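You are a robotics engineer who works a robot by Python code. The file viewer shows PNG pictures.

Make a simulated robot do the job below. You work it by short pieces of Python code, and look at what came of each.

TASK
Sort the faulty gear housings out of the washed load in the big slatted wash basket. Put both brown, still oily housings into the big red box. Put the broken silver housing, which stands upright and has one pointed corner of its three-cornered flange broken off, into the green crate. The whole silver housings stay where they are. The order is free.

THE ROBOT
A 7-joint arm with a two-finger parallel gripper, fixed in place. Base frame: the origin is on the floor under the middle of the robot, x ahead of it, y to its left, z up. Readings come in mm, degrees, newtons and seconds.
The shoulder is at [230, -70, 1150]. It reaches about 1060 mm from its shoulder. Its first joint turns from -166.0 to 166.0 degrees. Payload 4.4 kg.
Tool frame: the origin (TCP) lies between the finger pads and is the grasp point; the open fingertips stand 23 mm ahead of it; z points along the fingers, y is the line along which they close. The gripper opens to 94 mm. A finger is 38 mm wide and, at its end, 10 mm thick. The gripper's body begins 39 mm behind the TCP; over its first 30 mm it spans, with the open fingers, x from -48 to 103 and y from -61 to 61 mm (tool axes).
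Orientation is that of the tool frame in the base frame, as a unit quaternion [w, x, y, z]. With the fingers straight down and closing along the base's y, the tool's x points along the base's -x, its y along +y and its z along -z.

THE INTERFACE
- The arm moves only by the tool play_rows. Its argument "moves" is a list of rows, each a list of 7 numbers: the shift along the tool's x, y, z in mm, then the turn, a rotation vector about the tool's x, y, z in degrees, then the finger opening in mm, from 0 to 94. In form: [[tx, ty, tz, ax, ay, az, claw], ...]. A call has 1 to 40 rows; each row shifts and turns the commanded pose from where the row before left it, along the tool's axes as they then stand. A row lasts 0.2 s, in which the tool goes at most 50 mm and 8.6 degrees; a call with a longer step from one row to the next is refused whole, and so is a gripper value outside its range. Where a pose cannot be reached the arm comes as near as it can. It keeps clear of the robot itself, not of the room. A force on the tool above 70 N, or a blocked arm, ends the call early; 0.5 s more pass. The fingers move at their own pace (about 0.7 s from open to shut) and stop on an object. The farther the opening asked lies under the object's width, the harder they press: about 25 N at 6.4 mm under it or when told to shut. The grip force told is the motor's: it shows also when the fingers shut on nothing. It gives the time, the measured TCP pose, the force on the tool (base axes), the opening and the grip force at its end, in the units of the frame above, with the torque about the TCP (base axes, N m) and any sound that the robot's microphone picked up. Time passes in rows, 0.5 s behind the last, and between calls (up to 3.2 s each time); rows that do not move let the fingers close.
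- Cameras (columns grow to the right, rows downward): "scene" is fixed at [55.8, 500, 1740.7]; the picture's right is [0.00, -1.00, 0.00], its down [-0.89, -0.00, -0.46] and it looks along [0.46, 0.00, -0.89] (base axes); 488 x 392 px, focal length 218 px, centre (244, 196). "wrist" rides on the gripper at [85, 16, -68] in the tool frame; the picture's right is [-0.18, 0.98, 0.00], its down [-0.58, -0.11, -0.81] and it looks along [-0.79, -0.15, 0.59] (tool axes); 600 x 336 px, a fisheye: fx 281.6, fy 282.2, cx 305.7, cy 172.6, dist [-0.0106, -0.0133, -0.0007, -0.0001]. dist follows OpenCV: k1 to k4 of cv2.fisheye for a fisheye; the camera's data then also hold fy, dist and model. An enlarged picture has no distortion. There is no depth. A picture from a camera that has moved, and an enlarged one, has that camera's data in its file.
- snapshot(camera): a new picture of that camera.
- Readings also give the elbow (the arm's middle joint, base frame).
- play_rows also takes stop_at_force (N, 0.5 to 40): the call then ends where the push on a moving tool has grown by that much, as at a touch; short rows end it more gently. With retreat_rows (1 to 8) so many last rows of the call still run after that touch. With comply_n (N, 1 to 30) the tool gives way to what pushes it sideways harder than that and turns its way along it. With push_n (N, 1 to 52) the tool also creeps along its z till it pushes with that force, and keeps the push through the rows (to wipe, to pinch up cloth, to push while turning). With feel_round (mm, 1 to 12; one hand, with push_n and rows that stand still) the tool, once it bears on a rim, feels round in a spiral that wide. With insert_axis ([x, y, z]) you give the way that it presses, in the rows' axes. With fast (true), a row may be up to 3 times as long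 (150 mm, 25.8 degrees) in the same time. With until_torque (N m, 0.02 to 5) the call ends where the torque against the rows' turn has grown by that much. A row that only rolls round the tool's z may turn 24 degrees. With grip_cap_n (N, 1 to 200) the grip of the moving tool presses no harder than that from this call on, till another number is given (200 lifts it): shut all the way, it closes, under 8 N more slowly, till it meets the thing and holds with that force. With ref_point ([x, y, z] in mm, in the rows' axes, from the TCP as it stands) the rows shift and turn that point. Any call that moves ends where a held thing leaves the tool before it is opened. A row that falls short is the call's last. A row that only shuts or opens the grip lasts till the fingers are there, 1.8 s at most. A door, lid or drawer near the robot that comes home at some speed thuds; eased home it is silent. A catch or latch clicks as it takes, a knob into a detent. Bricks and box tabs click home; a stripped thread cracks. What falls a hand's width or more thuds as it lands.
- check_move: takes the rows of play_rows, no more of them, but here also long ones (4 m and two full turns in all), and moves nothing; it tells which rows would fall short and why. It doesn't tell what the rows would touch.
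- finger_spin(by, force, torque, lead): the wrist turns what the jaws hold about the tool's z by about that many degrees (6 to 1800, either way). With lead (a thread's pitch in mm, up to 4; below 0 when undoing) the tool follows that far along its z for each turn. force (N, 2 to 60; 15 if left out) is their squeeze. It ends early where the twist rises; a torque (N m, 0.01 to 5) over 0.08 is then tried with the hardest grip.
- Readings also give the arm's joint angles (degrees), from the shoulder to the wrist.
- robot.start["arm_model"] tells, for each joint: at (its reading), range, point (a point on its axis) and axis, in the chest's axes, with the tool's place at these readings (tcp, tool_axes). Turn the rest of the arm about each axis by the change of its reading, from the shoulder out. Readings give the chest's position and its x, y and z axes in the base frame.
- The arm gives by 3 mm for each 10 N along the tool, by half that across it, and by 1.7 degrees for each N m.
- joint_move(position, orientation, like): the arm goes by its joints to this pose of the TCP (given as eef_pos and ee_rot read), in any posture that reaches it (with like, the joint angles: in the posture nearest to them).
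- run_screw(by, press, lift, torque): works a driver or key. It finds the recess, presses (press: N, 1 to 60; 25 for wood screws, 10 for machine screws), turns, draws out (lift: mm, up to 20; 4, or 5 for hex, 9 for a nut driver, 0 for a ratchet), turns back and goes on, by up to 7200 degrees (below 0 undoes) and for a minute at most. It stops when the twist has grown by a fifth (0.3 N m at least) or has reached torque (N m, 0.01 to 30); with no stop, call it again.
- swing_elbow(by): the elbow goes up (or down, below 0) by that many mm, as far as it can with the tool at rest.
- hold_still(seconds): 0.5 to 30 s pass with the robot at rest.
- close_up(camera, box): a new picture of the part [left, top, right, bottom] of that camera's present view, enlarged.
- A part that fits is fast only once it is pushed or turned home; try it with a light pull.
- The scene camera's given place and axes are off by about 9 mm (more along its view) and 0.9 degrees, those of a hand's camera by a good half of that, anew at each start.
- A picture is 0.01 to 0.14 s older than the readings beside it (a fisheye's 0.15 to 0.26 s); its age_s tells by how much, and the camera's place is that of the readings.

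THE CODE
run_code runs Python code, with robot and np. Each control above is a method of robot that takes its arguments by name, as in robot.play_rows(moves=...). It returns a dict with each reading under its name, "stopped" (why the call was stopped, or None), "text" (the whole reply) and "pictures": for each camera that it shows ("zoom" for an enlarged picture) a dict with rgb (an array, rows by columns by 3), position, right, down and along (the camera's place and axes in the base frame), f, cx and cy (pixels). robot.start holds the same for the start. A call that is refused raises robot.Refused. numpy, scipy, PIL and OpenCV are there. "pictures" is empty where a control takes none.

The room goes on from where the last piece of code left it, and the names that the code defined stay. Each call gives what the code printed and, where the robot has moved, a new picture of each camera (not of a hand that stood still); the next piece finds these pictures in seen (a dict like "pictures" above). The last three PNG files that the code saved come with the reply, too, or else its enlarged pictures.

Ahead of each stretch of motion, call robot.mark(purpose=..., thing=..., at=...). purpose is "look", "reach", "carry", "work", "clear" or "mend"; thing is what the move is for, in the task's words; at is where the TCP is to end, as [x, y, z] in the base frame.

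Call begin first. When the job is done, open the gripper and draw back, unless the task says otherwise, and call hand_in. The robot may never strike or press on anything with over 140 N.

Request:
begin()

```text
The code runs in /workdir/runs/start0.
time: 0.0
eef_pos: [551.5, 208.1, 1316.9]
ee_rot: [-0.001, 0.0, 1.0, 0.0]
ft_force: [-0.4, -0.5, -0.3]
torque: [0.02, 0.0, 0.02]
width: 93.8
grasp_force: 0.0
joint angles: [-39.2, -1.8, 1.7, 114.9, 0.1, 67.0, 40.9]
elbow: [249.2, -50.7, 1617.4]
chest position: [231.6, 1.2, 1150.0]
chest axes: [[1.0, 0.0, -0.001], [0.0, 1.0, -0.0001], [0.001, 0.0001, 1.0]]
at 0 s; pictures: scene, wrist
```

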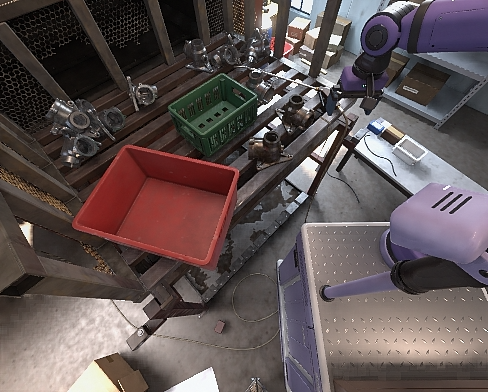

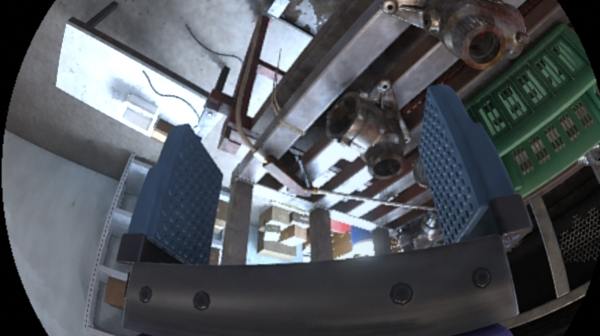

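```python
import numpy as np, cv2
from PIL import Image
print(robot.start.keys())
print(robot.start['arm_model'])
for k,v in robot.start['pictures'].items():
    print(k,{a:b for a,b in v.items() if a!='rgb'})
def save(p,name,s=1):
    im=Image.fromarray(p['rgb'] if isinstance(p,dict) else p)
    if s!=1: im=im.resize((int(im.width*s),int(im.height*s)),Image.LANCZOS)
    im.save(name)
save(robot.start['pictures']['scene'],'s0.png',3)
z1=robot.close_up(camera='scene',box=[230,80,330,180])
print({a:b for a,b in z1['pictures']['zoom'].items() if a!='rgb'}, z1['pictures']['zoom']['rgb'].shape)
save(z1['pictures']['zoom'],'z1.png')
z2=robot.close_up(camera='scene',box=[175,20,295,110])
save(z2['pictures']['zoom'],'z2.png')
```

```text
dict_keys(['stopped', 'text', 'time', 'eef_pos', 'ee_rot', 'ft_force', 'torque', 'width', 'grasp_force', 'joint angles', 'elbow', 'chest position', 'chest axes', 'pictures', 'arm_model'])
{'at': [-39.16, -1.81, 1.72, 114.86, 0.06, 66.95, 40.86], 'range': [[-164.0, 164.0], [-84.0, 118.0], [-147.0, 147.0], [2.0, 147.0], [-164.0, 164.0], [-115.0, 115.0], [-172.0, 172.0]], 'point': [[-1.0, -70.1, -159.5], [-1.2, -70.1, 0.5], [-4.7, -72.9, 140.4], [18.6, -52.0, 468.0], [123.0, 38.4, 454.8], [318.9, 207.7, 344.9], [318.9, 207.7, 274.9]], 'axis': [[0.001, 0.0001, -1.0], [-0.6315, 0.7754, -0.0006], [-0.0255, -0.02, 0.9995], [-0.6545, 0.756, -0.0016], [0.6963, 0.602, -0.3908], [-0.6543, 0.7563, -0.0007], [0.001, 0.0, -1.0]], 'slides': [False, False, False, False, False, False, False], 'tcp': [319.0, 207.7, 167.9], 'tool_axes': [[-1.0, -0.0001, -0.001], [-0.0001, 1.0, 0.0], [0.001, 0.0, -1.0]]}
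scene {'position': array([  55.8,  500. , 1740.7]), 'right': array([ 0.0023, -1.    ,  0.    ]), 'down': array([-0.8882, -0.002 , -0.4594]), 'along': array([ 0.4594,  0.0011, -0.8882]), 'f': 217.6, 'cx': 244.0, 'cy': 196.0, 'age_s': 0.091}
wrist {'position': array([ 465.2,  223.8, 1385.6]), 'right': array([ 1.845e-01,  9.828e-01, -1.000e-04]), 'down': array([ 0.5832, -0.1093,  0.805 ]), 'along': array([ 0.7911, -0.1487, -0.5933]), 'f': 281.6, 'cx': 305.7, 'cy': 172.6, 'fy': 282.2, 'dist': array([-0.0106, -0.0133, -0.0007, -0.0001]), 'model': 'fisheye', 'age_s': 0.222}
{'position': array([  55.8,  500. , 1740.7]), 'right': array([ 0.0023, -1.    ,  0.    ]), 'down': array([-0.8882, -0.002 , -0.4594]), 'along': array([ 0.4594,  0.0011, -0.8882]), 'f': 853.2, 'cx': 102.9, 'cy': 454.7, 'age_s': 0.091} (392, 488, 3)
at 0 s; pictures: s0.png, z1.png, z2.png
```

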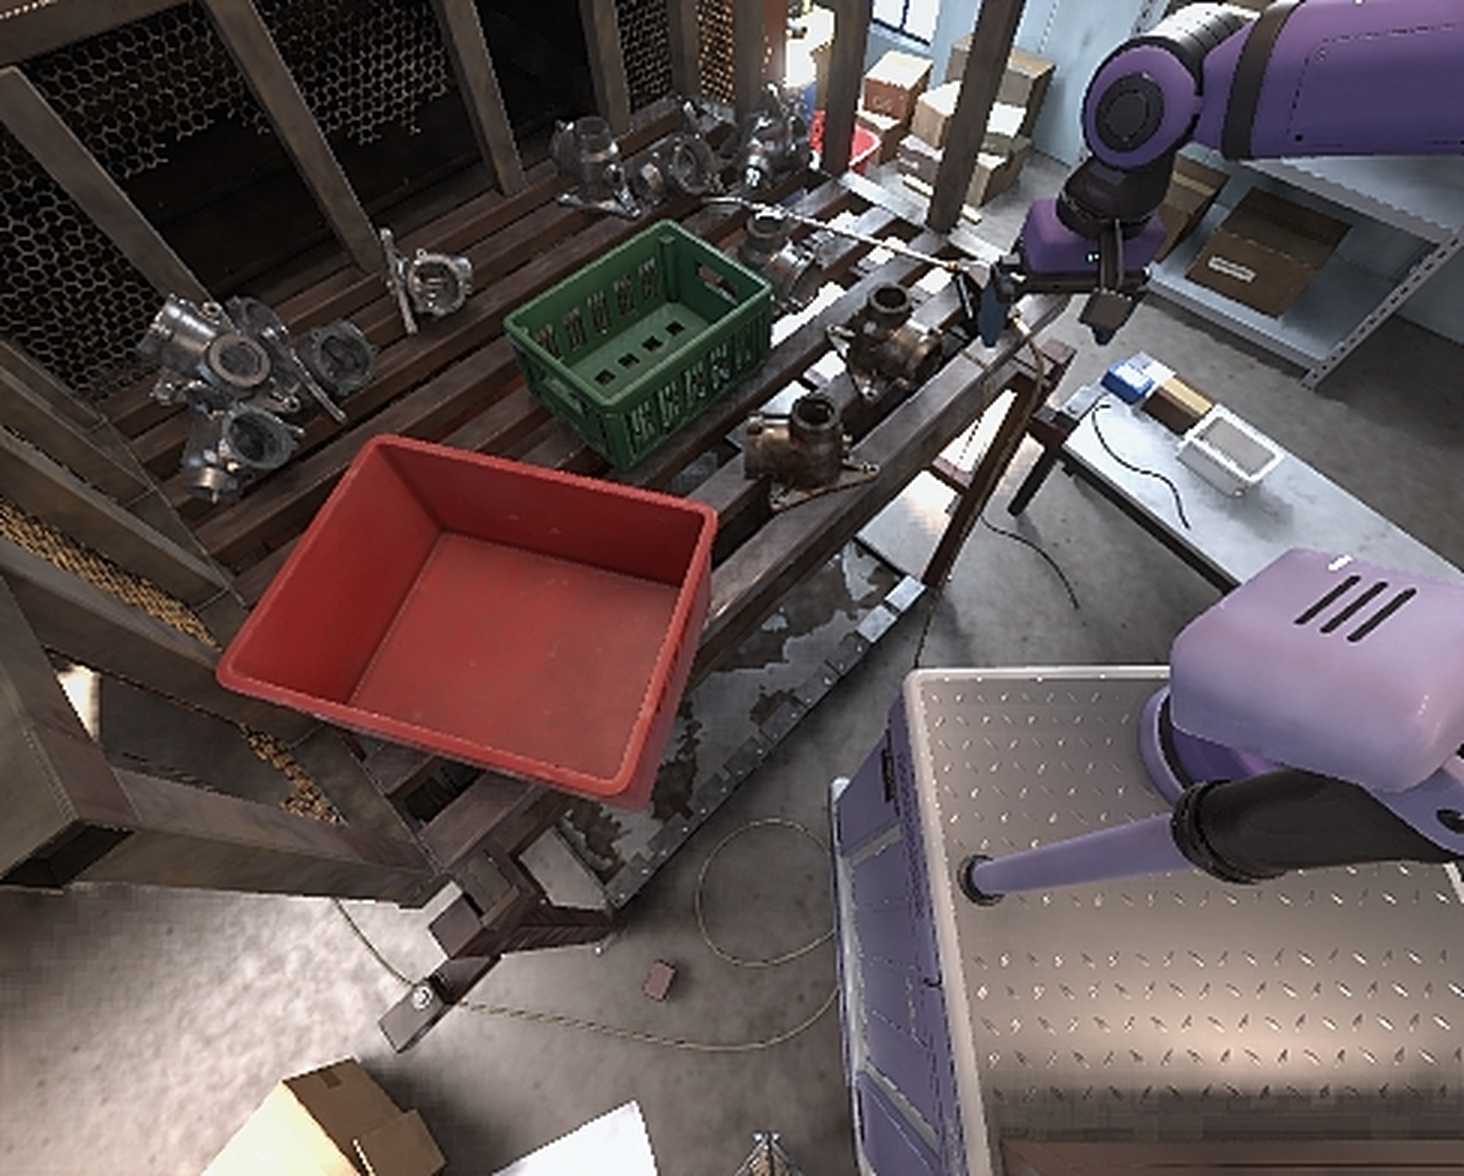

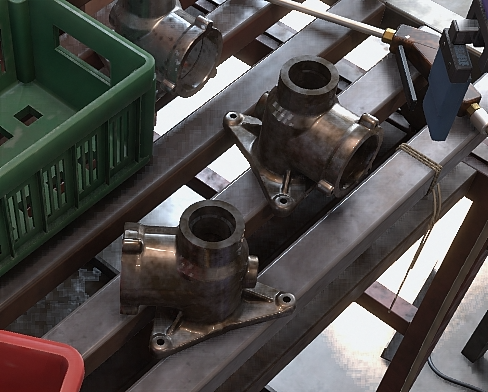

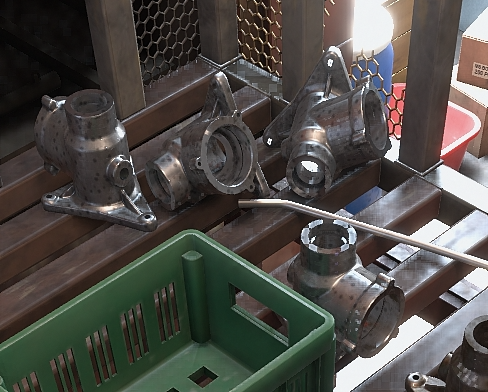

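```python
def zoom(cam,box,name,s=2):
    z=robot.close_up(camera=cam,box=box)['pictures']['zoom']
    save(z,name,s); return z
zA=zoom('scene',[235,62,290,106],'z1.png')
zB=zoom('scene',[175,30,235,78],'z2.png')
zC=zoom('scene',[40,70,165,172],'z3.png')
```

```text
at 0 s; pictures: z1.png, z2.png, z3.png
```

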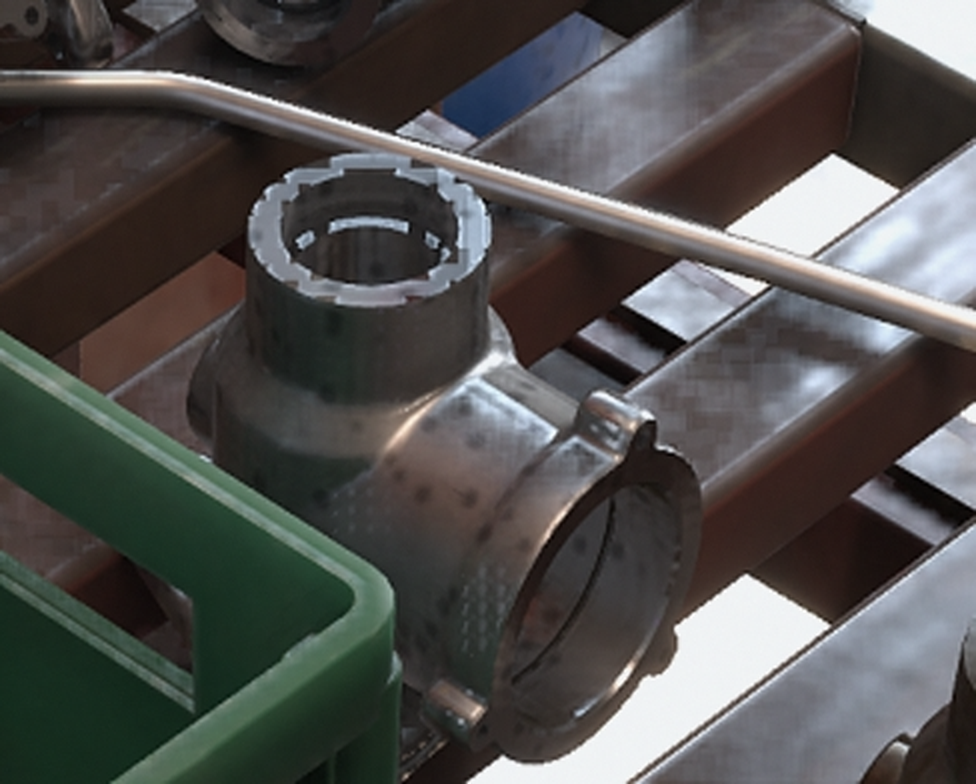

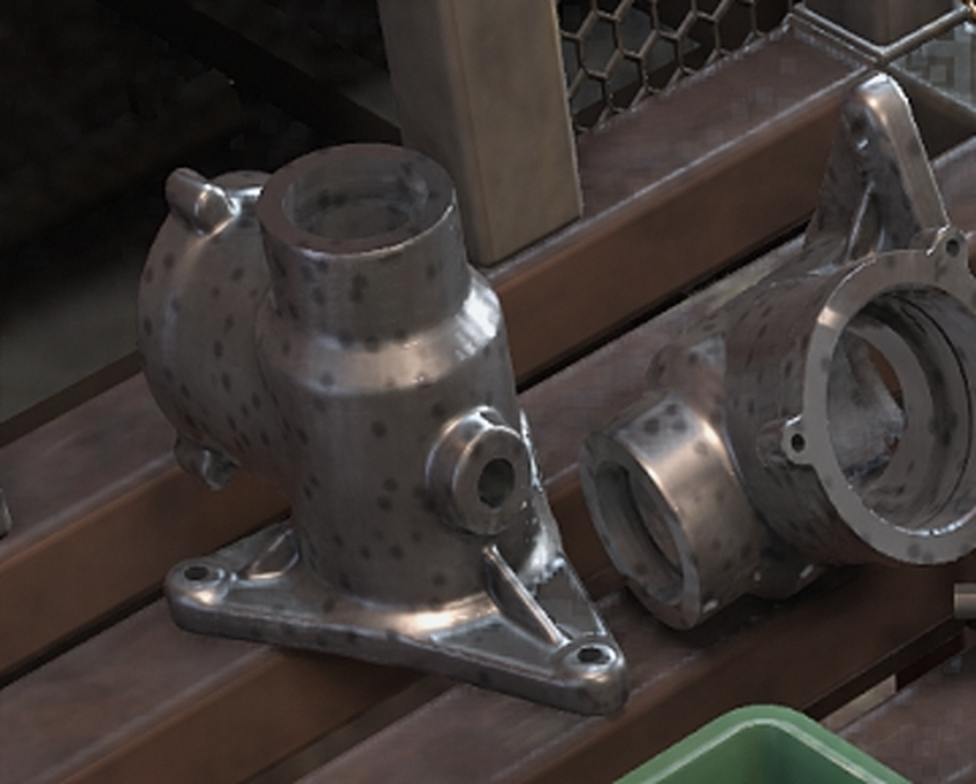

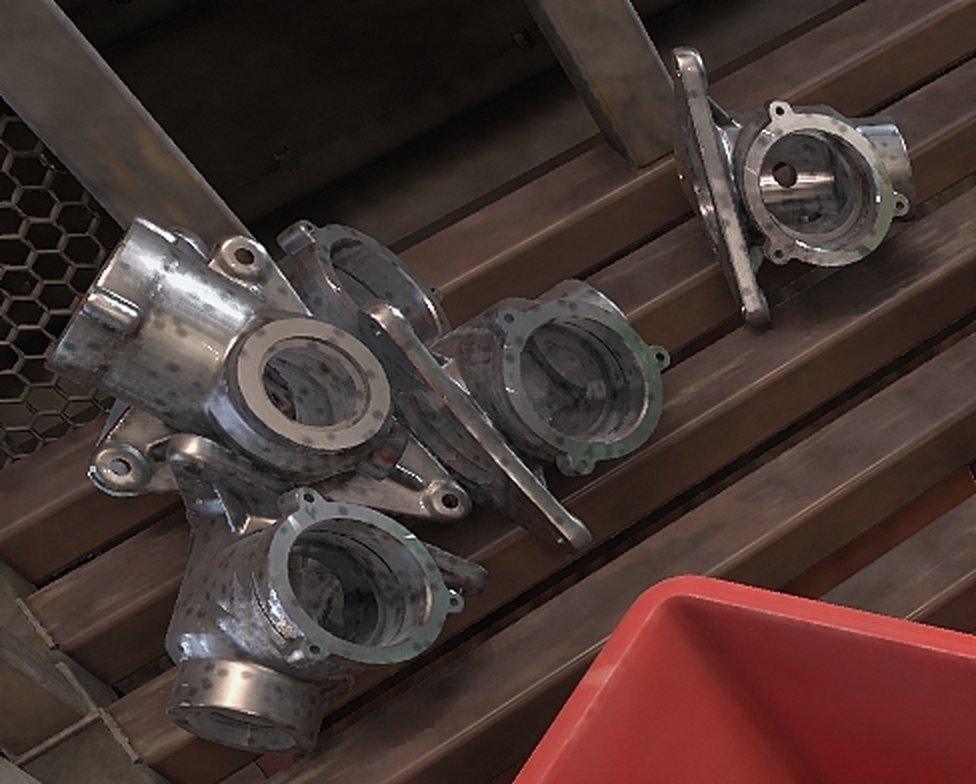

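```python
wA=zoom('wrist',[310,60,450,200],'z1.png')
wB=zoom('wrist',[370,0,550,100],'z2.png')
save(robot.start['pictures']['wrist'],'z3.png',2.5)
for z in (wA,wB): print({a:b for a,b in z.items() if a!='rgb'},z['rgb'].shape)
```

```text
{'position': array([ 465.2,  223.8, 1385.6]), 'right': array([ 1.845e-01,  9.828e-01, -1.000e-04]), 'down': array([ 0.5832, -0.1093,  0.805 ]), 'along': array([ 0.7911, -0.1487, -0.5933]), 'f': 1017.4, 'cx': -15.8, 'cy': 484.7, 'age_s': 0.222} (600, 600, 3)
{'position': array([ 465.2,  223.8, 1385.6]), 'right': array([ 1.845e-01,  9.828e-01, -1.000e-04]), 'down': array([ 0.5832, -0.1093,  0.805 ]), 'along': array([ 0.7911, -0.1487, -0.5933]), 'f': 440.9, 'cx': -105.2, 'cy': 607.5, 'age_s': 0.222} (600, 600, 3)
at 0 s; pictures: z1.png, z2.png, z3.png
```

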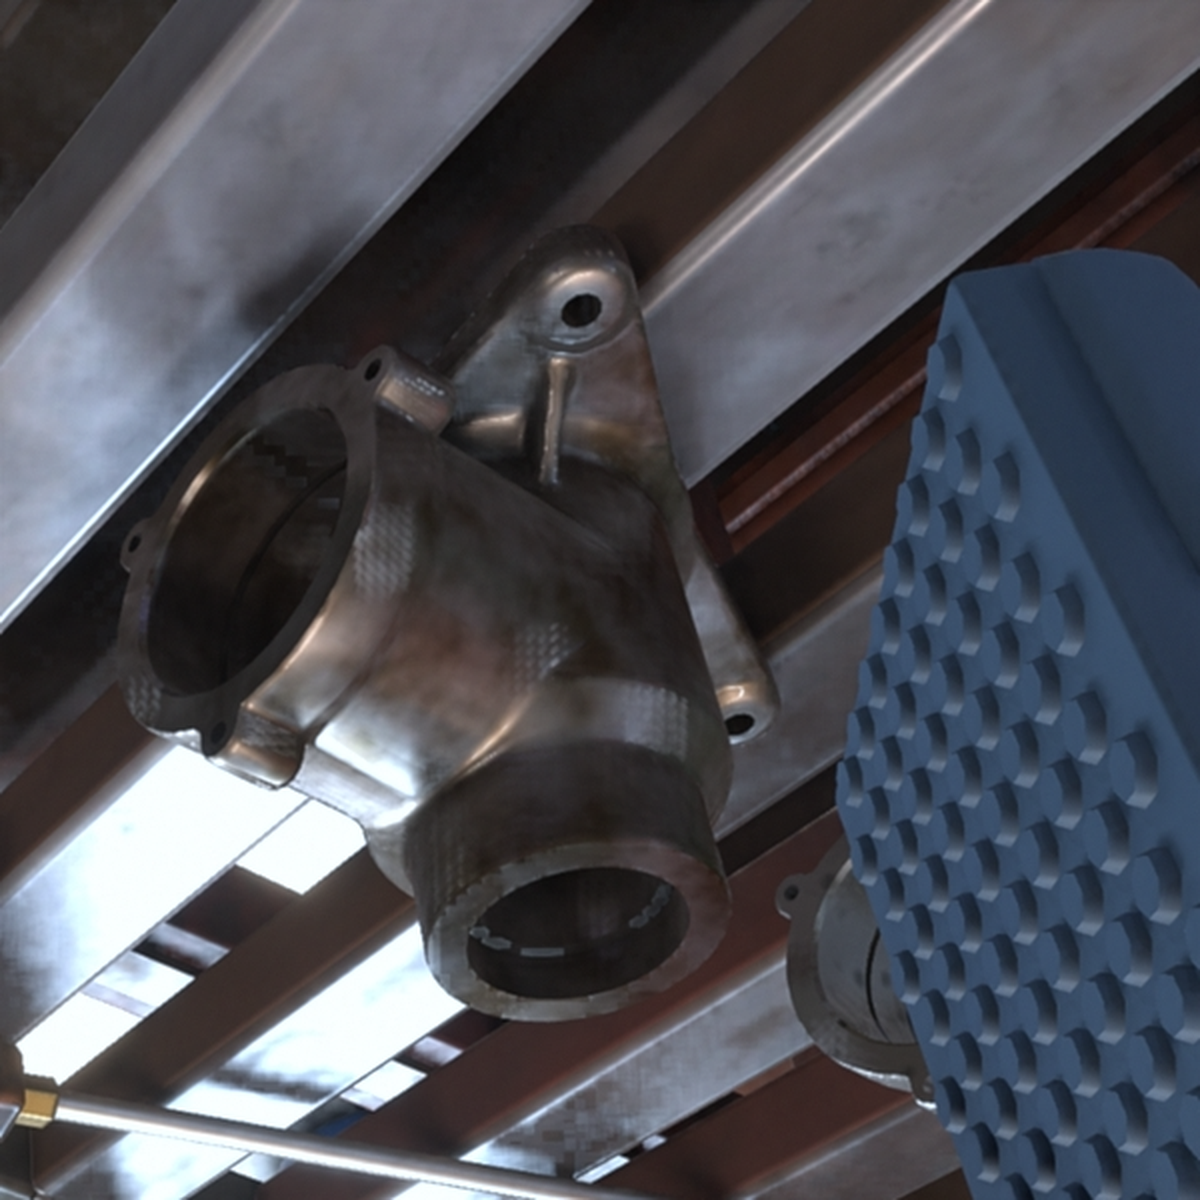

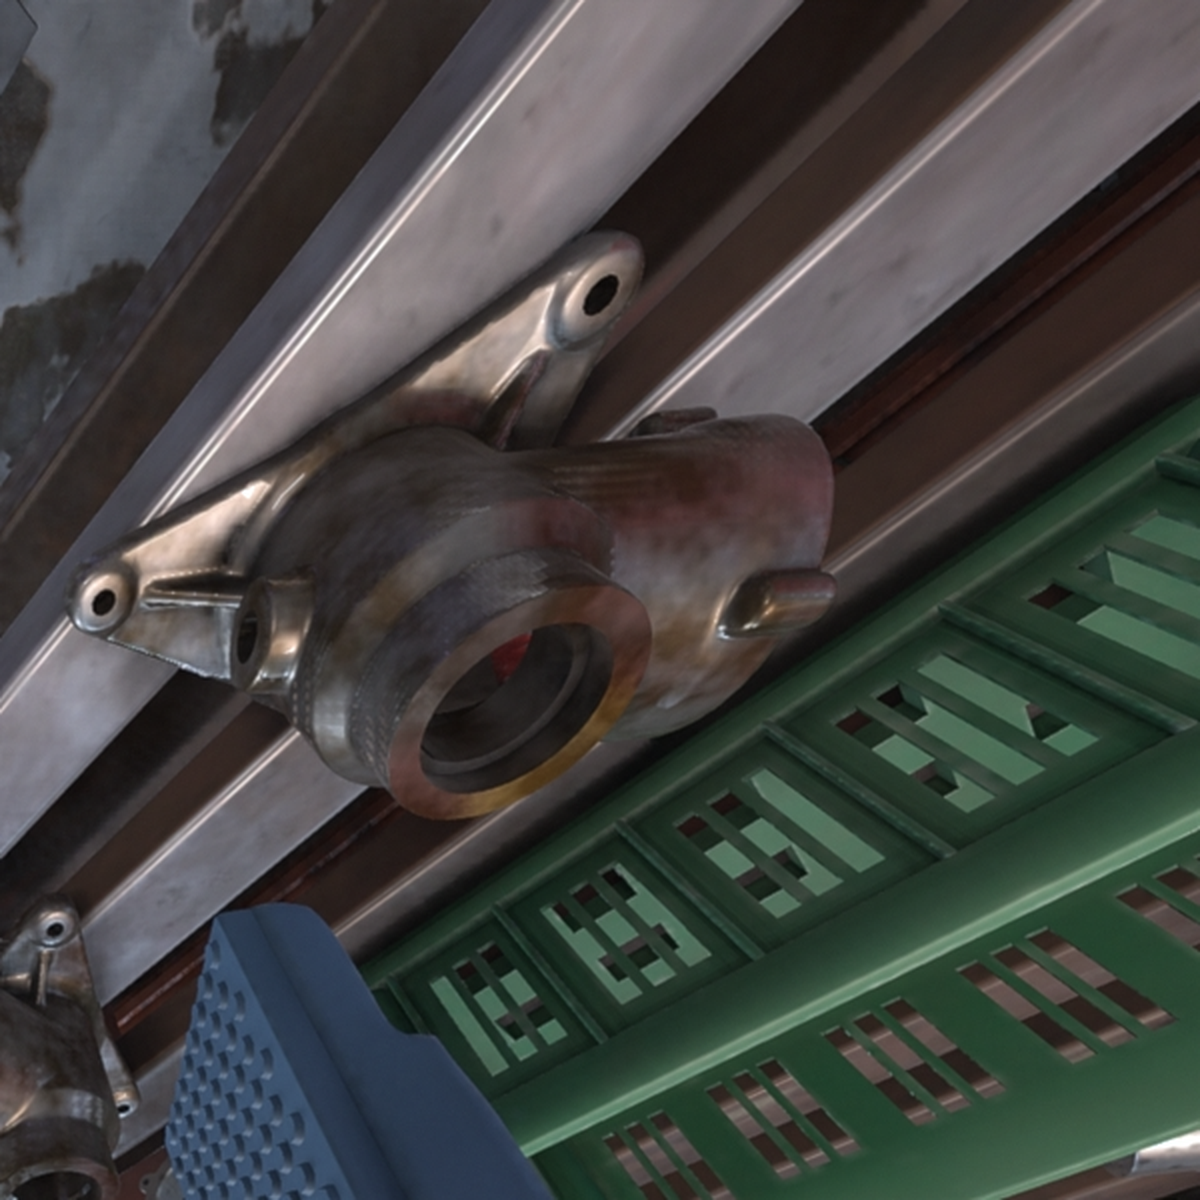

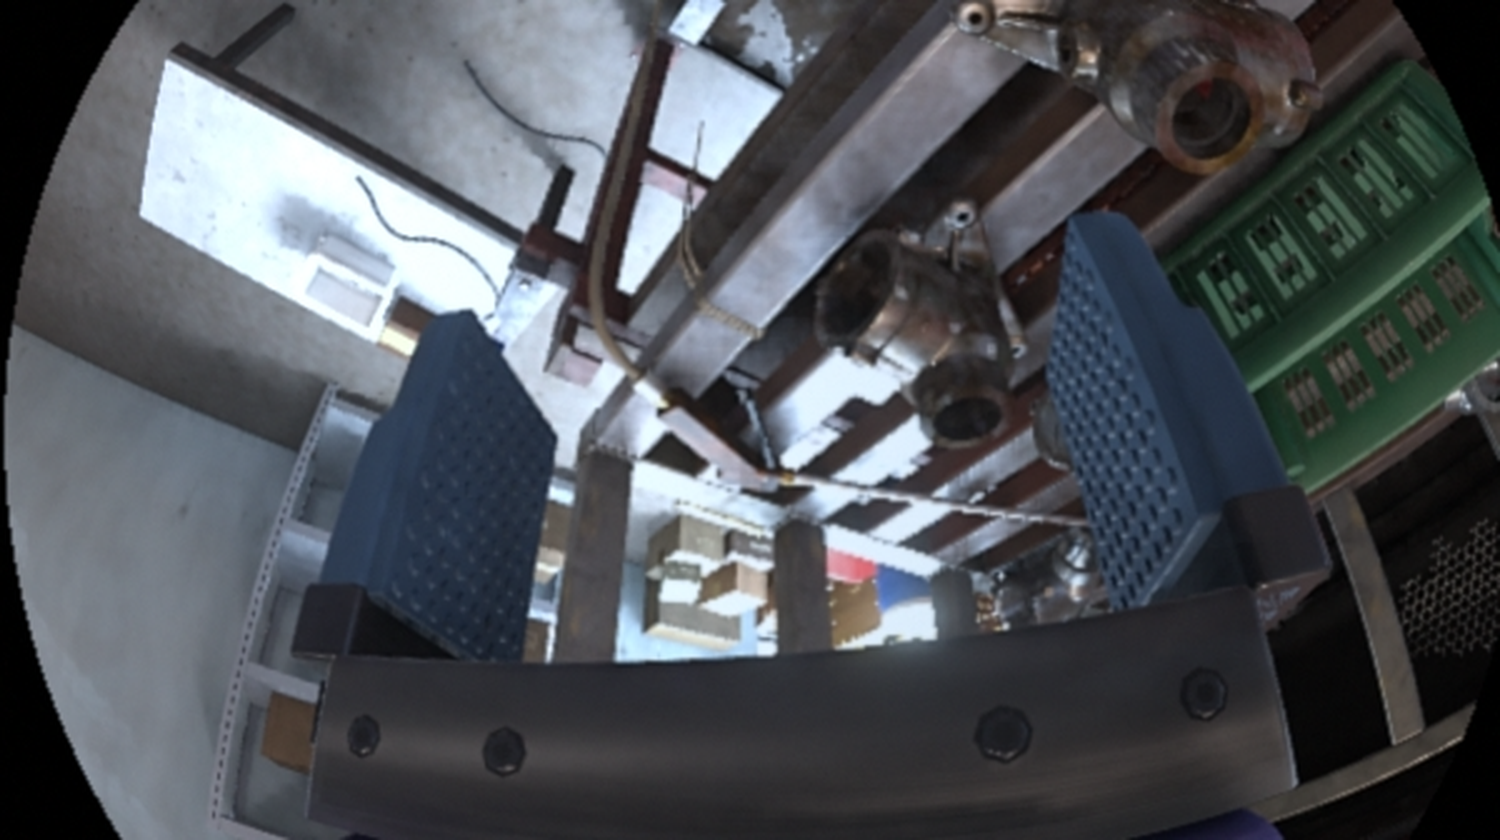

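```python
sA=zoom('scene',[243,125,298,175],'z1.png')
sB=zoom('scene',[268,88,323,138],'z2.png')
def ray(p,u,v,s=1):
    u=(u+0.5)/s-0.5 if False else u/s; v=v/s
    if p.get('model')=='fisheye':
        x=(u-p['cx'])/p['f']; y=(v-p['cy'])/p['fy']
        td=np.hypot(x,y); k=p['dist']; t=td
        for _ in range(20):
            t=td/(1+k[0]*t**2+k[1]*t**4+k[2]*t**6+k[3]*t**8)
        d=np.array([x/td*np.sin(t),y/td*np.sin(t),np.cos(t)])
    else:
        d=np.array([(u-p['cx'])/p['f'],(v-p['cy'])/p['f'],1])
    d=d[0]*np.array(p['right'])+d[1]*np.array(p['down'])+d[2]*np.array(p['along'])
    return np.array(p['position'],float),d/np.linalg.norm(d)
def tri(*rays):
    A=np.zeros((3,3));b=np.zeros(3)
    for o,d in rays:
        M=np.eye(3)-np.outer(d,d);A+=M;b+=M@o
    x=np.linalg.solve(A,b)
    return x.round(1),[round(float(np.linalg.norm(np.cross(x-o,d))),1) for o,d in rays]
def atz(r,z):
    o,d=r; return (o+d*(z-o[2])/d[2]).round(1)
def proj(p,X):
    X=np.array(X,float)-p['position']
    c=np.array([X@p['right'],X@p['down'],X@p['along']])
    if p.get('model')=='fisheye':
        r=np.hypot(c[0],c[1]); t=np.arctan2(r,c[2]);k=p['dist']
        td=t*(1+k[0]*t**2+k[1]*t**4+k[2]*t**6+k[3]*t**8)
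        return np.array([p['cx']+p['f']*td*c[0]/r,p['cy']+p['fy']*td*c[1]/r])
    return np.array([p['cx']+p['f']*c[0]/c[2],p['cy']+p['f']*c[1]/c[2]])
Z1=z1['pictures']['zoom']
print('Atop',tri(ray(Z1,211,224),ray(wB,520,700,2)))
print('Ah1',tri(ray(Z1,285,298),ray(wB,103,601,2)))
print('Ah2',tri(ray(Z1,160,341),ray(wB,600,294,2)))
print('Btop',tri(ray(Z1,308,76),ray(wA,578,930,2)))
print('Bh1',tri(ray(Z1,283,199),ray(wA,581,310,2)))
print('Bh2',tri(ray(Z1,233,117),ray(wA,738,723,2)))
```

```text
Atop (array([ 611.8,  399.8, 1131. ]), [2.0, 2.0])
Ah1 (array([ 606.9,  311. , 1027.2]), [1.9, 1.9])
Ah2 (array([ 554.4,  442.8, 1025.5]), [1.1, 1.1])
Btop (array([ 820.5,  286.6, 1127.3]), [0.6, 0.6])
Bh1 (array([ 742.6,  301. , 1028.2]), [1.9, 1.9])
Bh2 (array([ 878.4,  347.3, 1024.5]), [0.0, 0.0])
at 0 s; pictures: z1.png, z2.png
```

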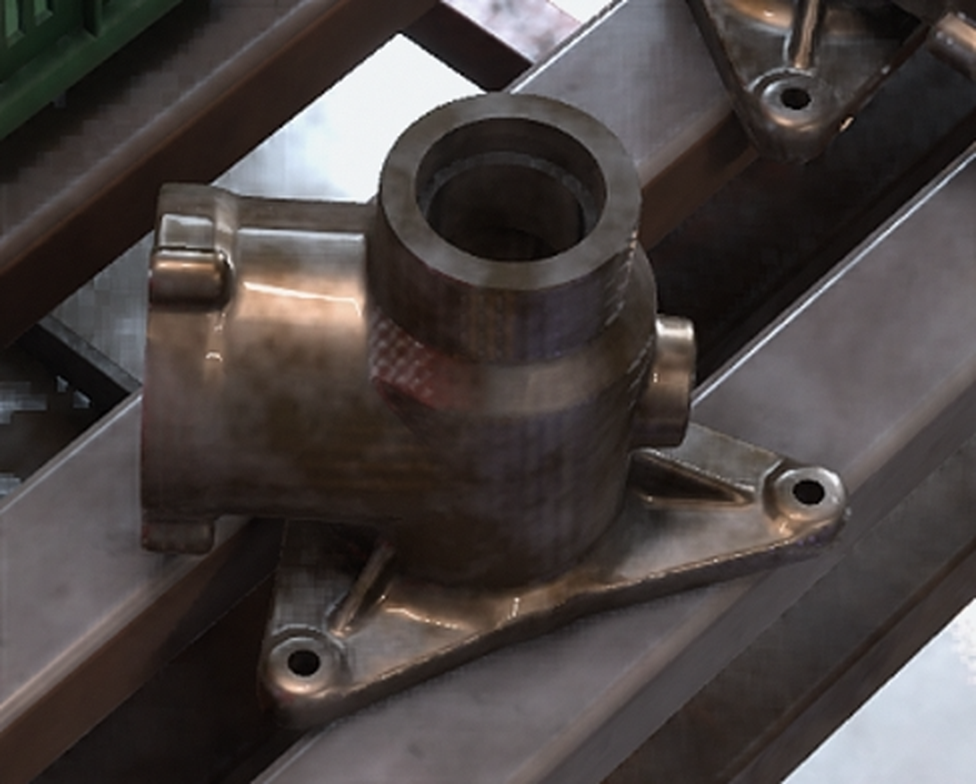

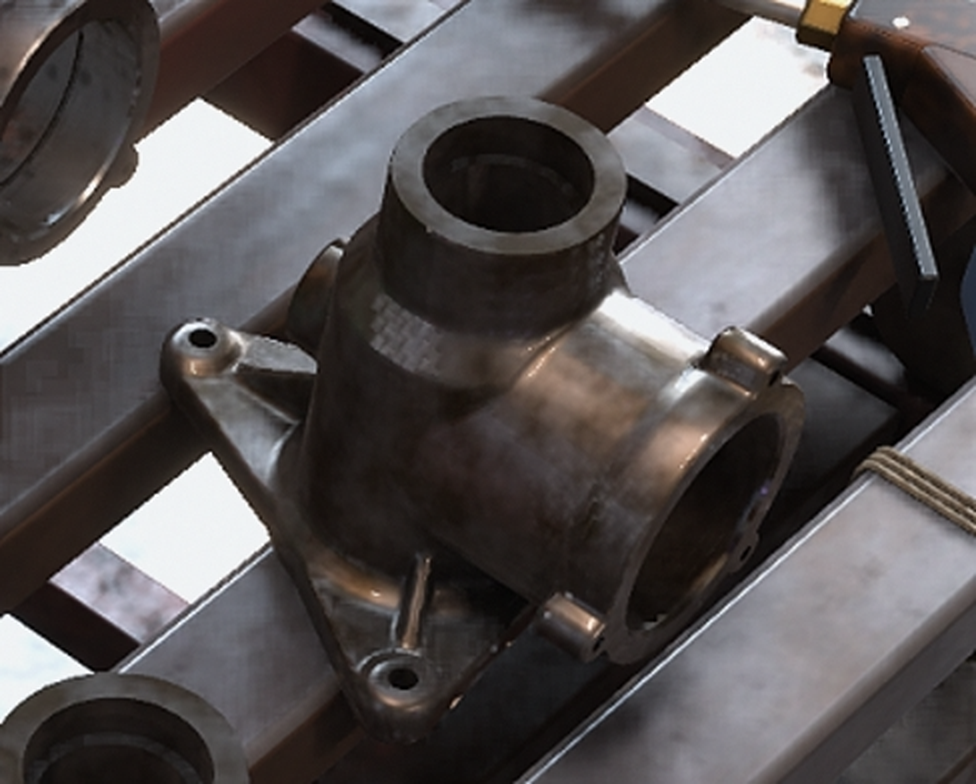

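```python
S0=robot.start['pictures']['scene']; W0=robot.start['pictures']['wrist']
for nm,p,pts in [('A',sA,[(510,190),(379,192),(641,190),(510,92),(510,288),(416,190),(606,190)]),('B',sB,[(508,173),(389,173),(627,178),(508,96),(508,254)]),('C',zA,[(369,229),(248,229),(491,229)]),('D',zB,[(357,198),(257,198),(456,198)])]:
    print(nm,[atz(ray(p,u,v,2),1130) for u,v in pts])
print('A holes',[atz(ray(sA,u,v,2),1026) for u,v in [(809,491),(303,662)]])
print('B holes',[atz(ray(sB,u,v,2),1026) for u,v in [(200,338),(401,678)]])
print('D holes',[atz(ray(zB,u,v,2),1026) for u,v in [(197,572),(591,654)]])
print('A lug',tri(ray(sA,152,270,2),ray(wB,833,590,2)))
zR=zoom('scene',[65,125,255,280],'z1.png')
zG=zoom('scene',[160,65,270,160],'z2.png')
wG=zoom('wrist',[440,10,600,200],'z3.png')
```

```text
A [array([ 615.4,  398.8, 1130. ]), array([ 614.7,  429.5, 1130. ]), array([ 615.4,  368.1, 1130. ]), array([ 645.9,  397.1, 1130. ]), array([ 585.8,  400.5, 1130. ]), array([ 615.3,  420.8, 1130. ]), array([ 615.4,  376.3, 1130. ])]
B [array([ 820.3,  285.1, 1130. ]), array([ 820.2,  316.3, 1130. ]), array([ 818.4,  254.2, 1130. ]), array([ 850.2,  281.9, 1130. ]), array([ 789.7,  288.5, 1130. ])]
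C [array([ 977.1,  449.8, 1130. ]), array([ 977. ,  480.1, 1130. ]), array([ 977.2,  419.3, 1130. ])]
D [array([1234.3,  737.1, 1130. ]), array([1234.2,  767.7, 1130. ]), array([1234.4,  706.8, 1130. ])]
A holes [array([ 608.3,  309.5, 1026. ]), array([ 554.2,  442.8, 1026. ])]
B holes [array([ 878.6,  347.7, 1026. ]), array([ 744.5,  300.8, 1026. ])]
D holes [array([1215.9,  808. , 1026. ]), array([1172.7,  674.9, 1026. ])]
A lug (array([ 606.7,  482.1, 1110.9]), [0.8, 0.8])
at 0 s; pictures: z1.png, z2.png, z3.png
```

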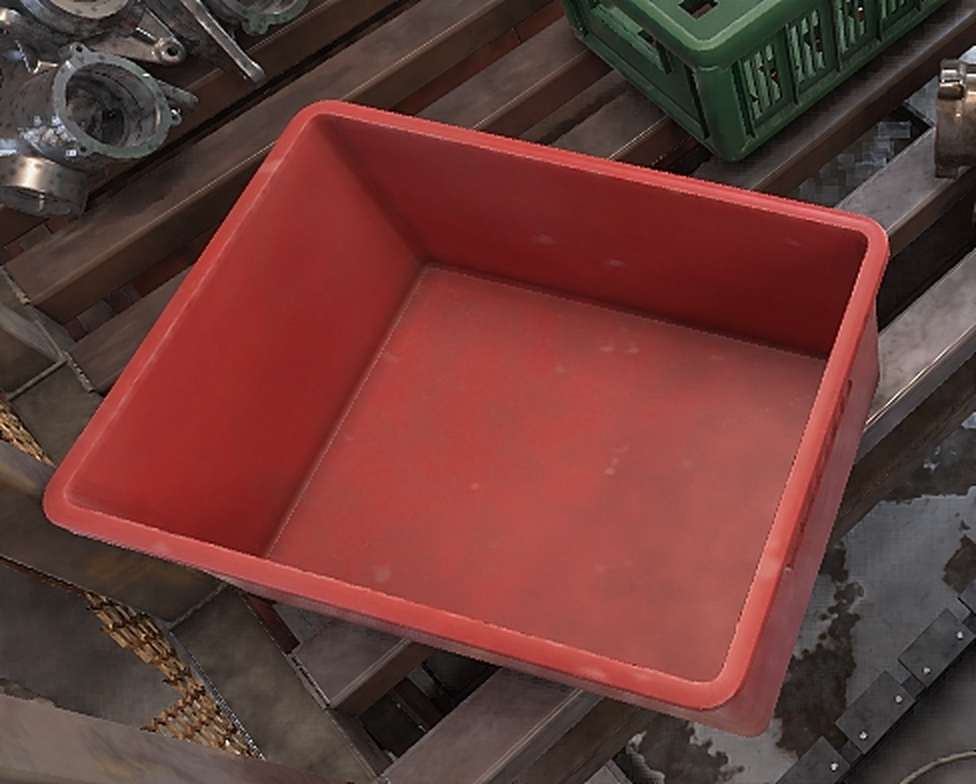

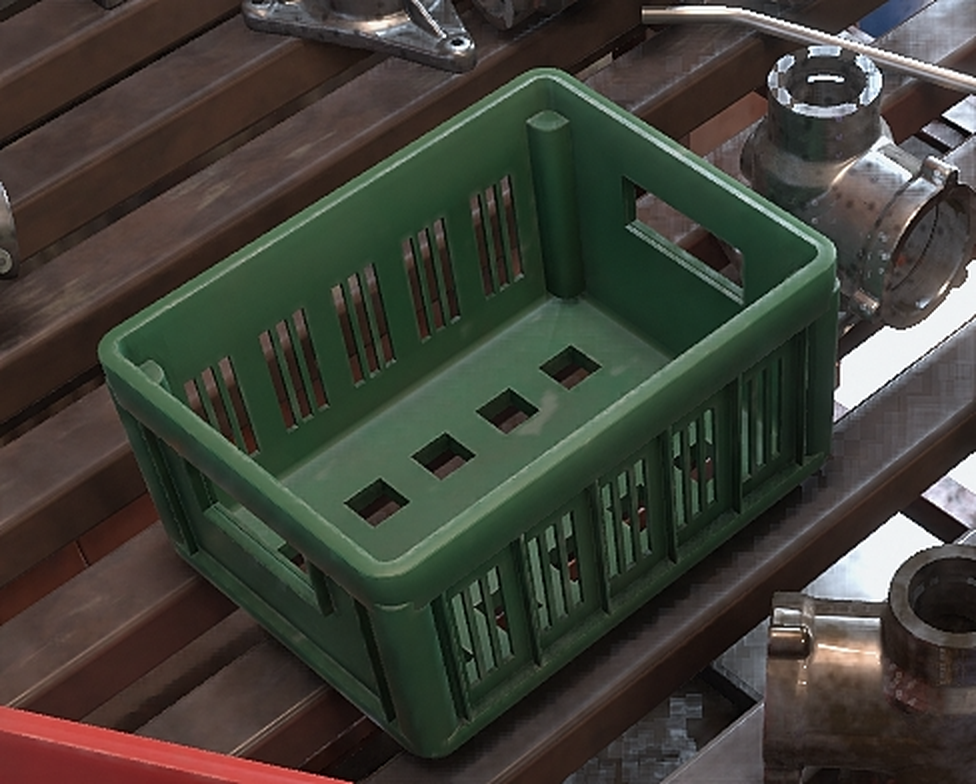

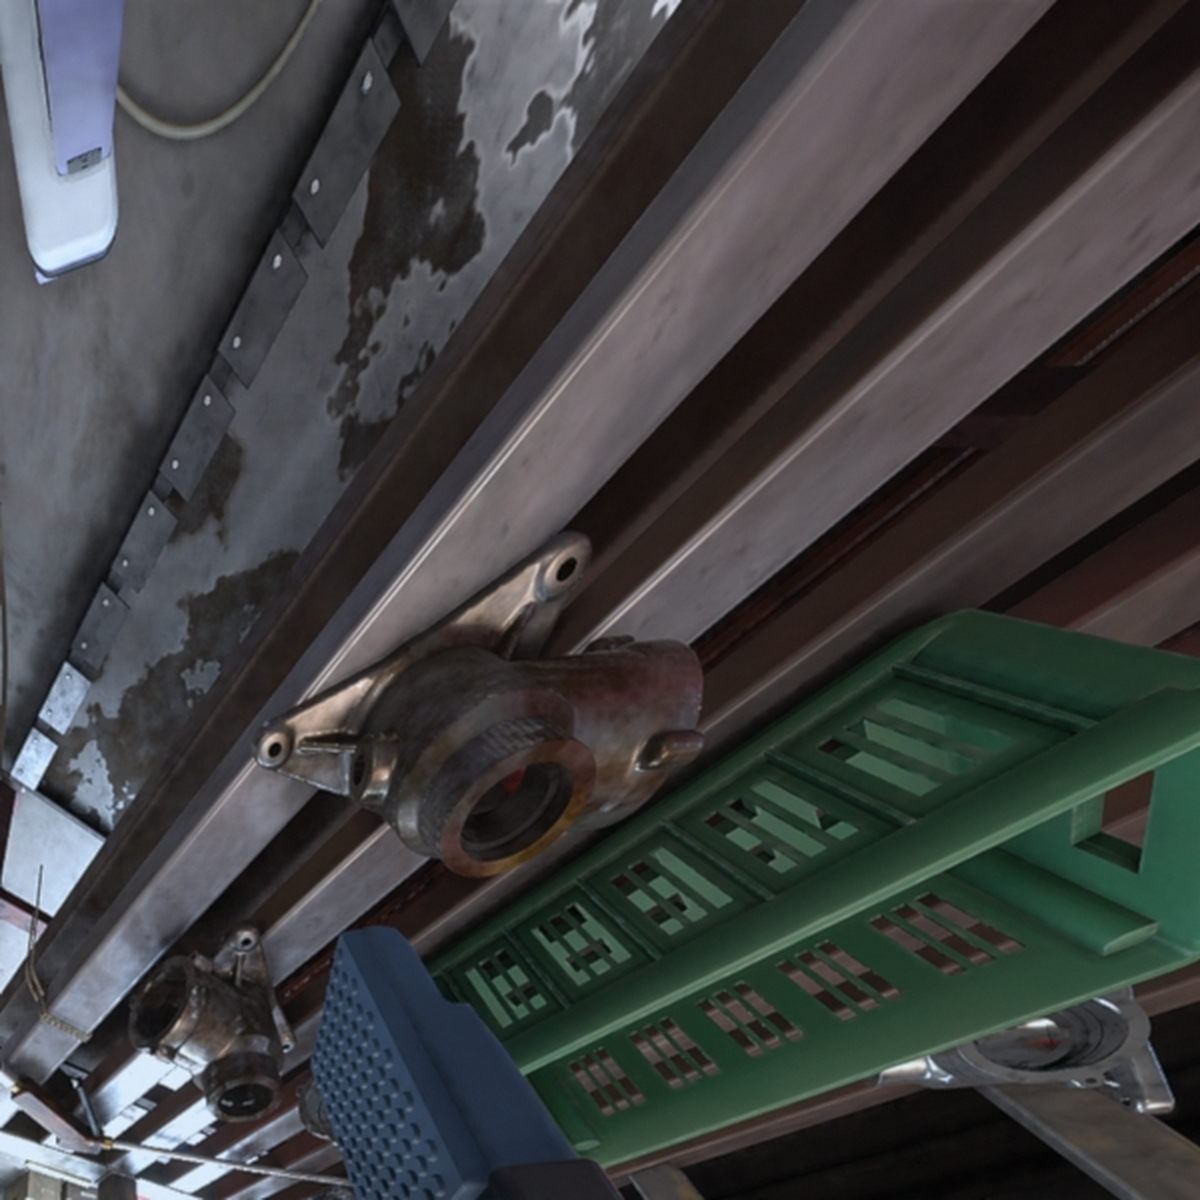

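```python
for z in (1140,1160,1180,1200):
    P=np.array([atz(ray(zR,u,v,2),z) for u,v in [(316,108),(872,234),(724,688),(58,500)]])
    print(z,P[:,:2].tolist(),P.mean(0).round(),[round(np.linalg.norm(P[i]-P[(i+1)%4])) for i in range(4)])
print('floor',[atz(ray(zR,u,v,2),1015) for u,v in [(425,262),(265,553),(826,357)]],atz(ray(zR,765,738,2),1010))
for z in (1120,1140,1160):
    P=np.array([atz(ray(zG,u,v,2),z) for u,v in [(545,74),(828,245),(385,572),(108,345)]])
    print(z,P[:,:2].tolist(),P.mean(0).round(),[round(np.linalg.norm(P[i]-P[(i+1)%4])) for i in range(4)])
print('crate bottom',[atz(ray(zG,u,v,2),1010) for u,v in [(432,760),(830,462),(178,552)]])
print('holes',[atz(ray(zG,u,v,2),1018) for u,v in [(377,502),(444,456),(508,411),(571,367)]])
print('post top',tri(ray(zG,150,366,2),ray(wG,1130,940,2)))
print('corner bottom',tri(ray(zG,432,760,2),ray(wG,965,608,2)))
zU=zoom('scene',[0,0,200,160],'z1.png')
zV=zoom('scene',[0,140,200,340],'z2.png')
zW=zoom('scene',[200,0,400,160],'z3.png')
```

```text
1140 [[562.5, 916.9], [458.4, 527.6], [169.3, 600.8], [274.0, 993.1]] [ 366.  760. 1140.] [403, 298, 406, 298]
1160 [[545.7, 903.0], [445.0, 526.7], [165.5, 597.4], [266.8, 976.7]] [ 356.  751. 1160.] [390, 288, 393, 288]
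1180 [[528.8, 889.2], [431.6, 525.8], [161.7, 594.1], [259.5, 960.3]] [ 345.  742. 1180.] [376, 278, 379, 279]
1200 [[511.9, 875.3], [418.2, 524.8], [157.9, 590.7], [252.2, 943.9]] [ 335.  734. 1200.] [363, 269, 366, 269]
floor [array([ 515.4,  880.5, 1015. ]), array([ 281.7,  941.2, 1015. ]), array([ 432.8,  565.4, 1015. ])] [ 163.   594.1 1010. ]
1120 [[997.8, 602.1], [859.2, 450.3], [637.7, 657.5], [785.2, 807.5]] [ 820.  629. 1120.] [206, 303, 210, 296]
1140 [[967.5, 598.8], [833.3, 451.9], [619.0, 652.4], [761.7, 797.6]] [ 795.  625. 1140.] [199, 293, 204, 286]
1160 [[937.1, 595.6], [807.5, 453.5], [600.2, 647.3], [738.2, 787.7]] [ 771.  621. 1160.] [192, 284, 197, 277]
crate bottom [array([ 615.8,  650.4, 1010. ]), array([ 822.3,  444.6, 1010. ]), array([ 754.8,  798.5, 1010. ])]
holes [array([ 783.5,  692.2, 1018. ]), array([ 817.9,  658.3, 1018. ]), array([ 852.7,  625. , 1018. ]), array([ 887.8,  591.1, 1018. ])]
post top (array([ 755.7,  779. , 1131.2]), [1.3, 1.3])
corner bottom (array([ 605.5,  647.7, 1025.1]), [1.1, 1.1])
at 0 s; pictures: z1.png, z2.png, z3.png
```

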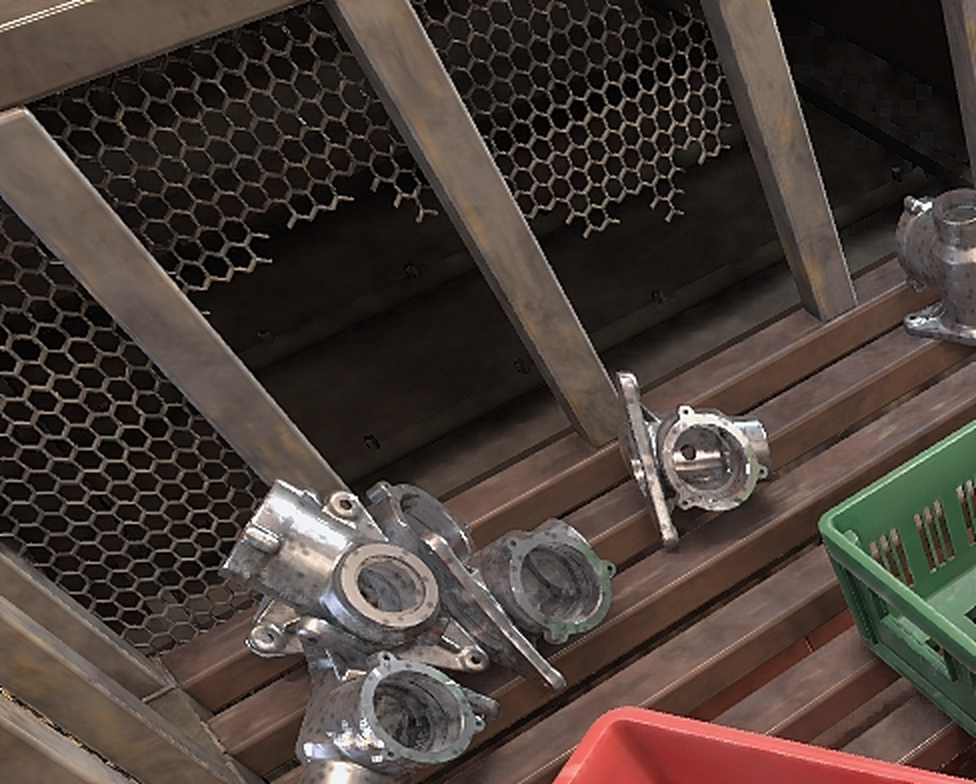

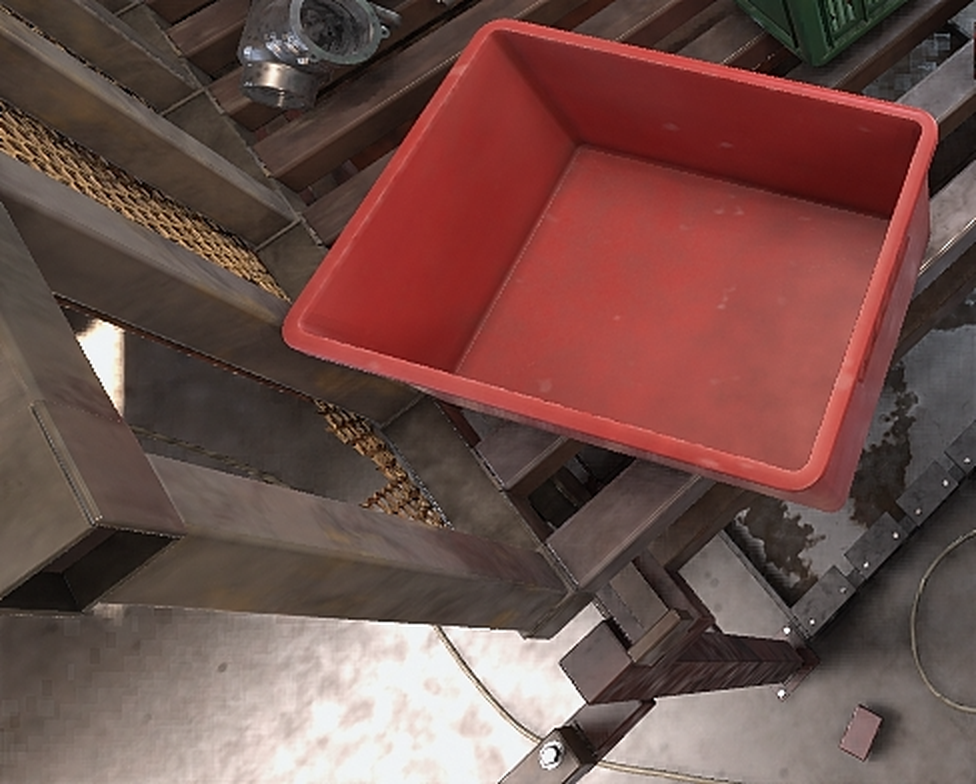

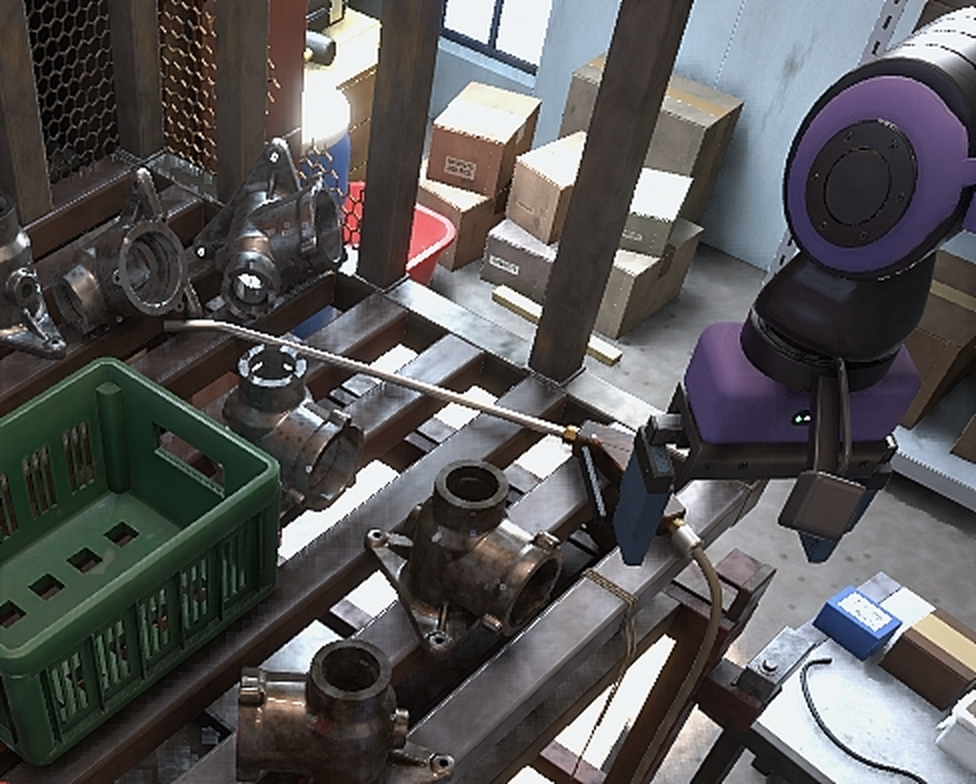

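```python
from scipy.spatial.transform import Rotation as Rot
from scipy.optimize import least_squares
am=robot.start['arm_model']; CP=np.array(robot.start['chest position']); CA=np.array(robot.start['chest axes']).T
def fk(q,pts=False):
    R=np.eye(3);t=np.zeros(3);out=[]
    for i in range(7):
        a=np.array(am['axis'][i]);a=a/np.linalg.norm(a);p=np.array(am['point'][i])
        out.append(CP+CA@(R@p+t))
        Ri=Rot.from_rotvec(a*np.radians(q[i]-am['at'][i])).as_matrix()
        t=t+R@(p-Ri@p);R=R@Ri
    P=CP+CA@(R@np.array(am['tcp'])+t); M=CA@R@np.array(am['tool_axes']).T
    return (P,M,out) if pts else (P,M)
print(fk(am['at']))
def atx(r,x):
    o,d=r; return (o+d*(x-o[0])/d[0]).round(1)
print('neck base',atx(ray(sA,510,362,2),585.8))
print('cone base',atx(ray(sA,505,415,2),577))
print('body r side',atx(ray(sA,655,300,2),615),atx(ray(sA,694,320,2),622))
print('port end',atx(ray(sA,160,185,2),645),atx(ray(sA,142,500,2),580))
# B port face lugs
print('B lug top',tri(ray(sB,777,368,2),ray(wA,218,738,2)))
print('B lug near',tri(ray(sB,597,645,2),ray(wA,374,370,2)))
print('B lug far',tri(ray(sB,746,552,2),ray(wA,133,546,2)))
print('C lug top',tri(ray(zA,648,432,2),ray(wA,915,1085,2)))
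print('C lug far',tri(ray(zA,668,645,2),ray(wA,791,892,2)))
print('front slat edge',[atz(ray(zV,u,v,2),1012) for u,v in [(580,590),(700,480)]],[atz(ray(Z1,u,v),1012) for u,v in [(230,385),(440,165)]])
print('lance',tri(ray(Z1,390,35),ray(wA,38,1107,2)))
print('posts',[atz(ray(zW,u,v,2),1012) for u,v in [(560,385),(383,292),(760,485)]],[atz(ray(zV,u,v,2),1012) for u,v in [(545,545),(420,400),(295,220)]])
```

```text
(array([ 550.7679 ,  208.91679, 1317.56023]), array([[-1.000001e+00, -1.000000e-04,  0.000000e+00],
       [-1.001000e-04,  1.000000e+00, -1.000000e-04],
       [ 1.000000e-08, -9.990000e-05, -1.000001e+00]]))
neck base [ 585.8  397.5 1104. ]
cone base [ 577.   398.2 1095.3]
body r side [ 615.   359.1 1092.1] [ 622.   346.5 1076.6]
port end [ 645.   479.8 1099.2] [ 580.   484.  1058.5]
B lug top (array([ 766. ,  217.6, 1112.3]), [1.7, 1.7])
B lug near (array([ 726.1,  255.5, 1056.5]), [0.7, 0.7])
B lug far (array([ 779.7,  202.7, 1037.3]), [0.8, 0.8])
C lug top (array([ 935.2,  379.6, 1103.6]), [0.7, 0.7])
C lug far (array([ 942. ,  366.2, 1034.8]), [1.6, 1.6])
front slat edge [array([ 104.6,  795.7, 1012. ]), array([ 188.7,  713.3, 1012. ])] [array([ 511.8,  373.5, 1012. ]), array([ 814. ,  108.6, 1012. ])]
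lance (array([1012.1,  143.6, 1034.1]), [0.6, 0.6])
posts [array([1122. ,  133.1, 1012. ]), array([1287.2,  310.8, 1012. ]), array([ 966. ,  -44.4, 1012. ])] [array([ 137.7,  830.6, 1012. ]), array([ 255.6,  965.4, 1012. ]), array([ 430.8, 1136.7, 1012. ])]
at 0 s; pictures: none, as the robot has not moved
```

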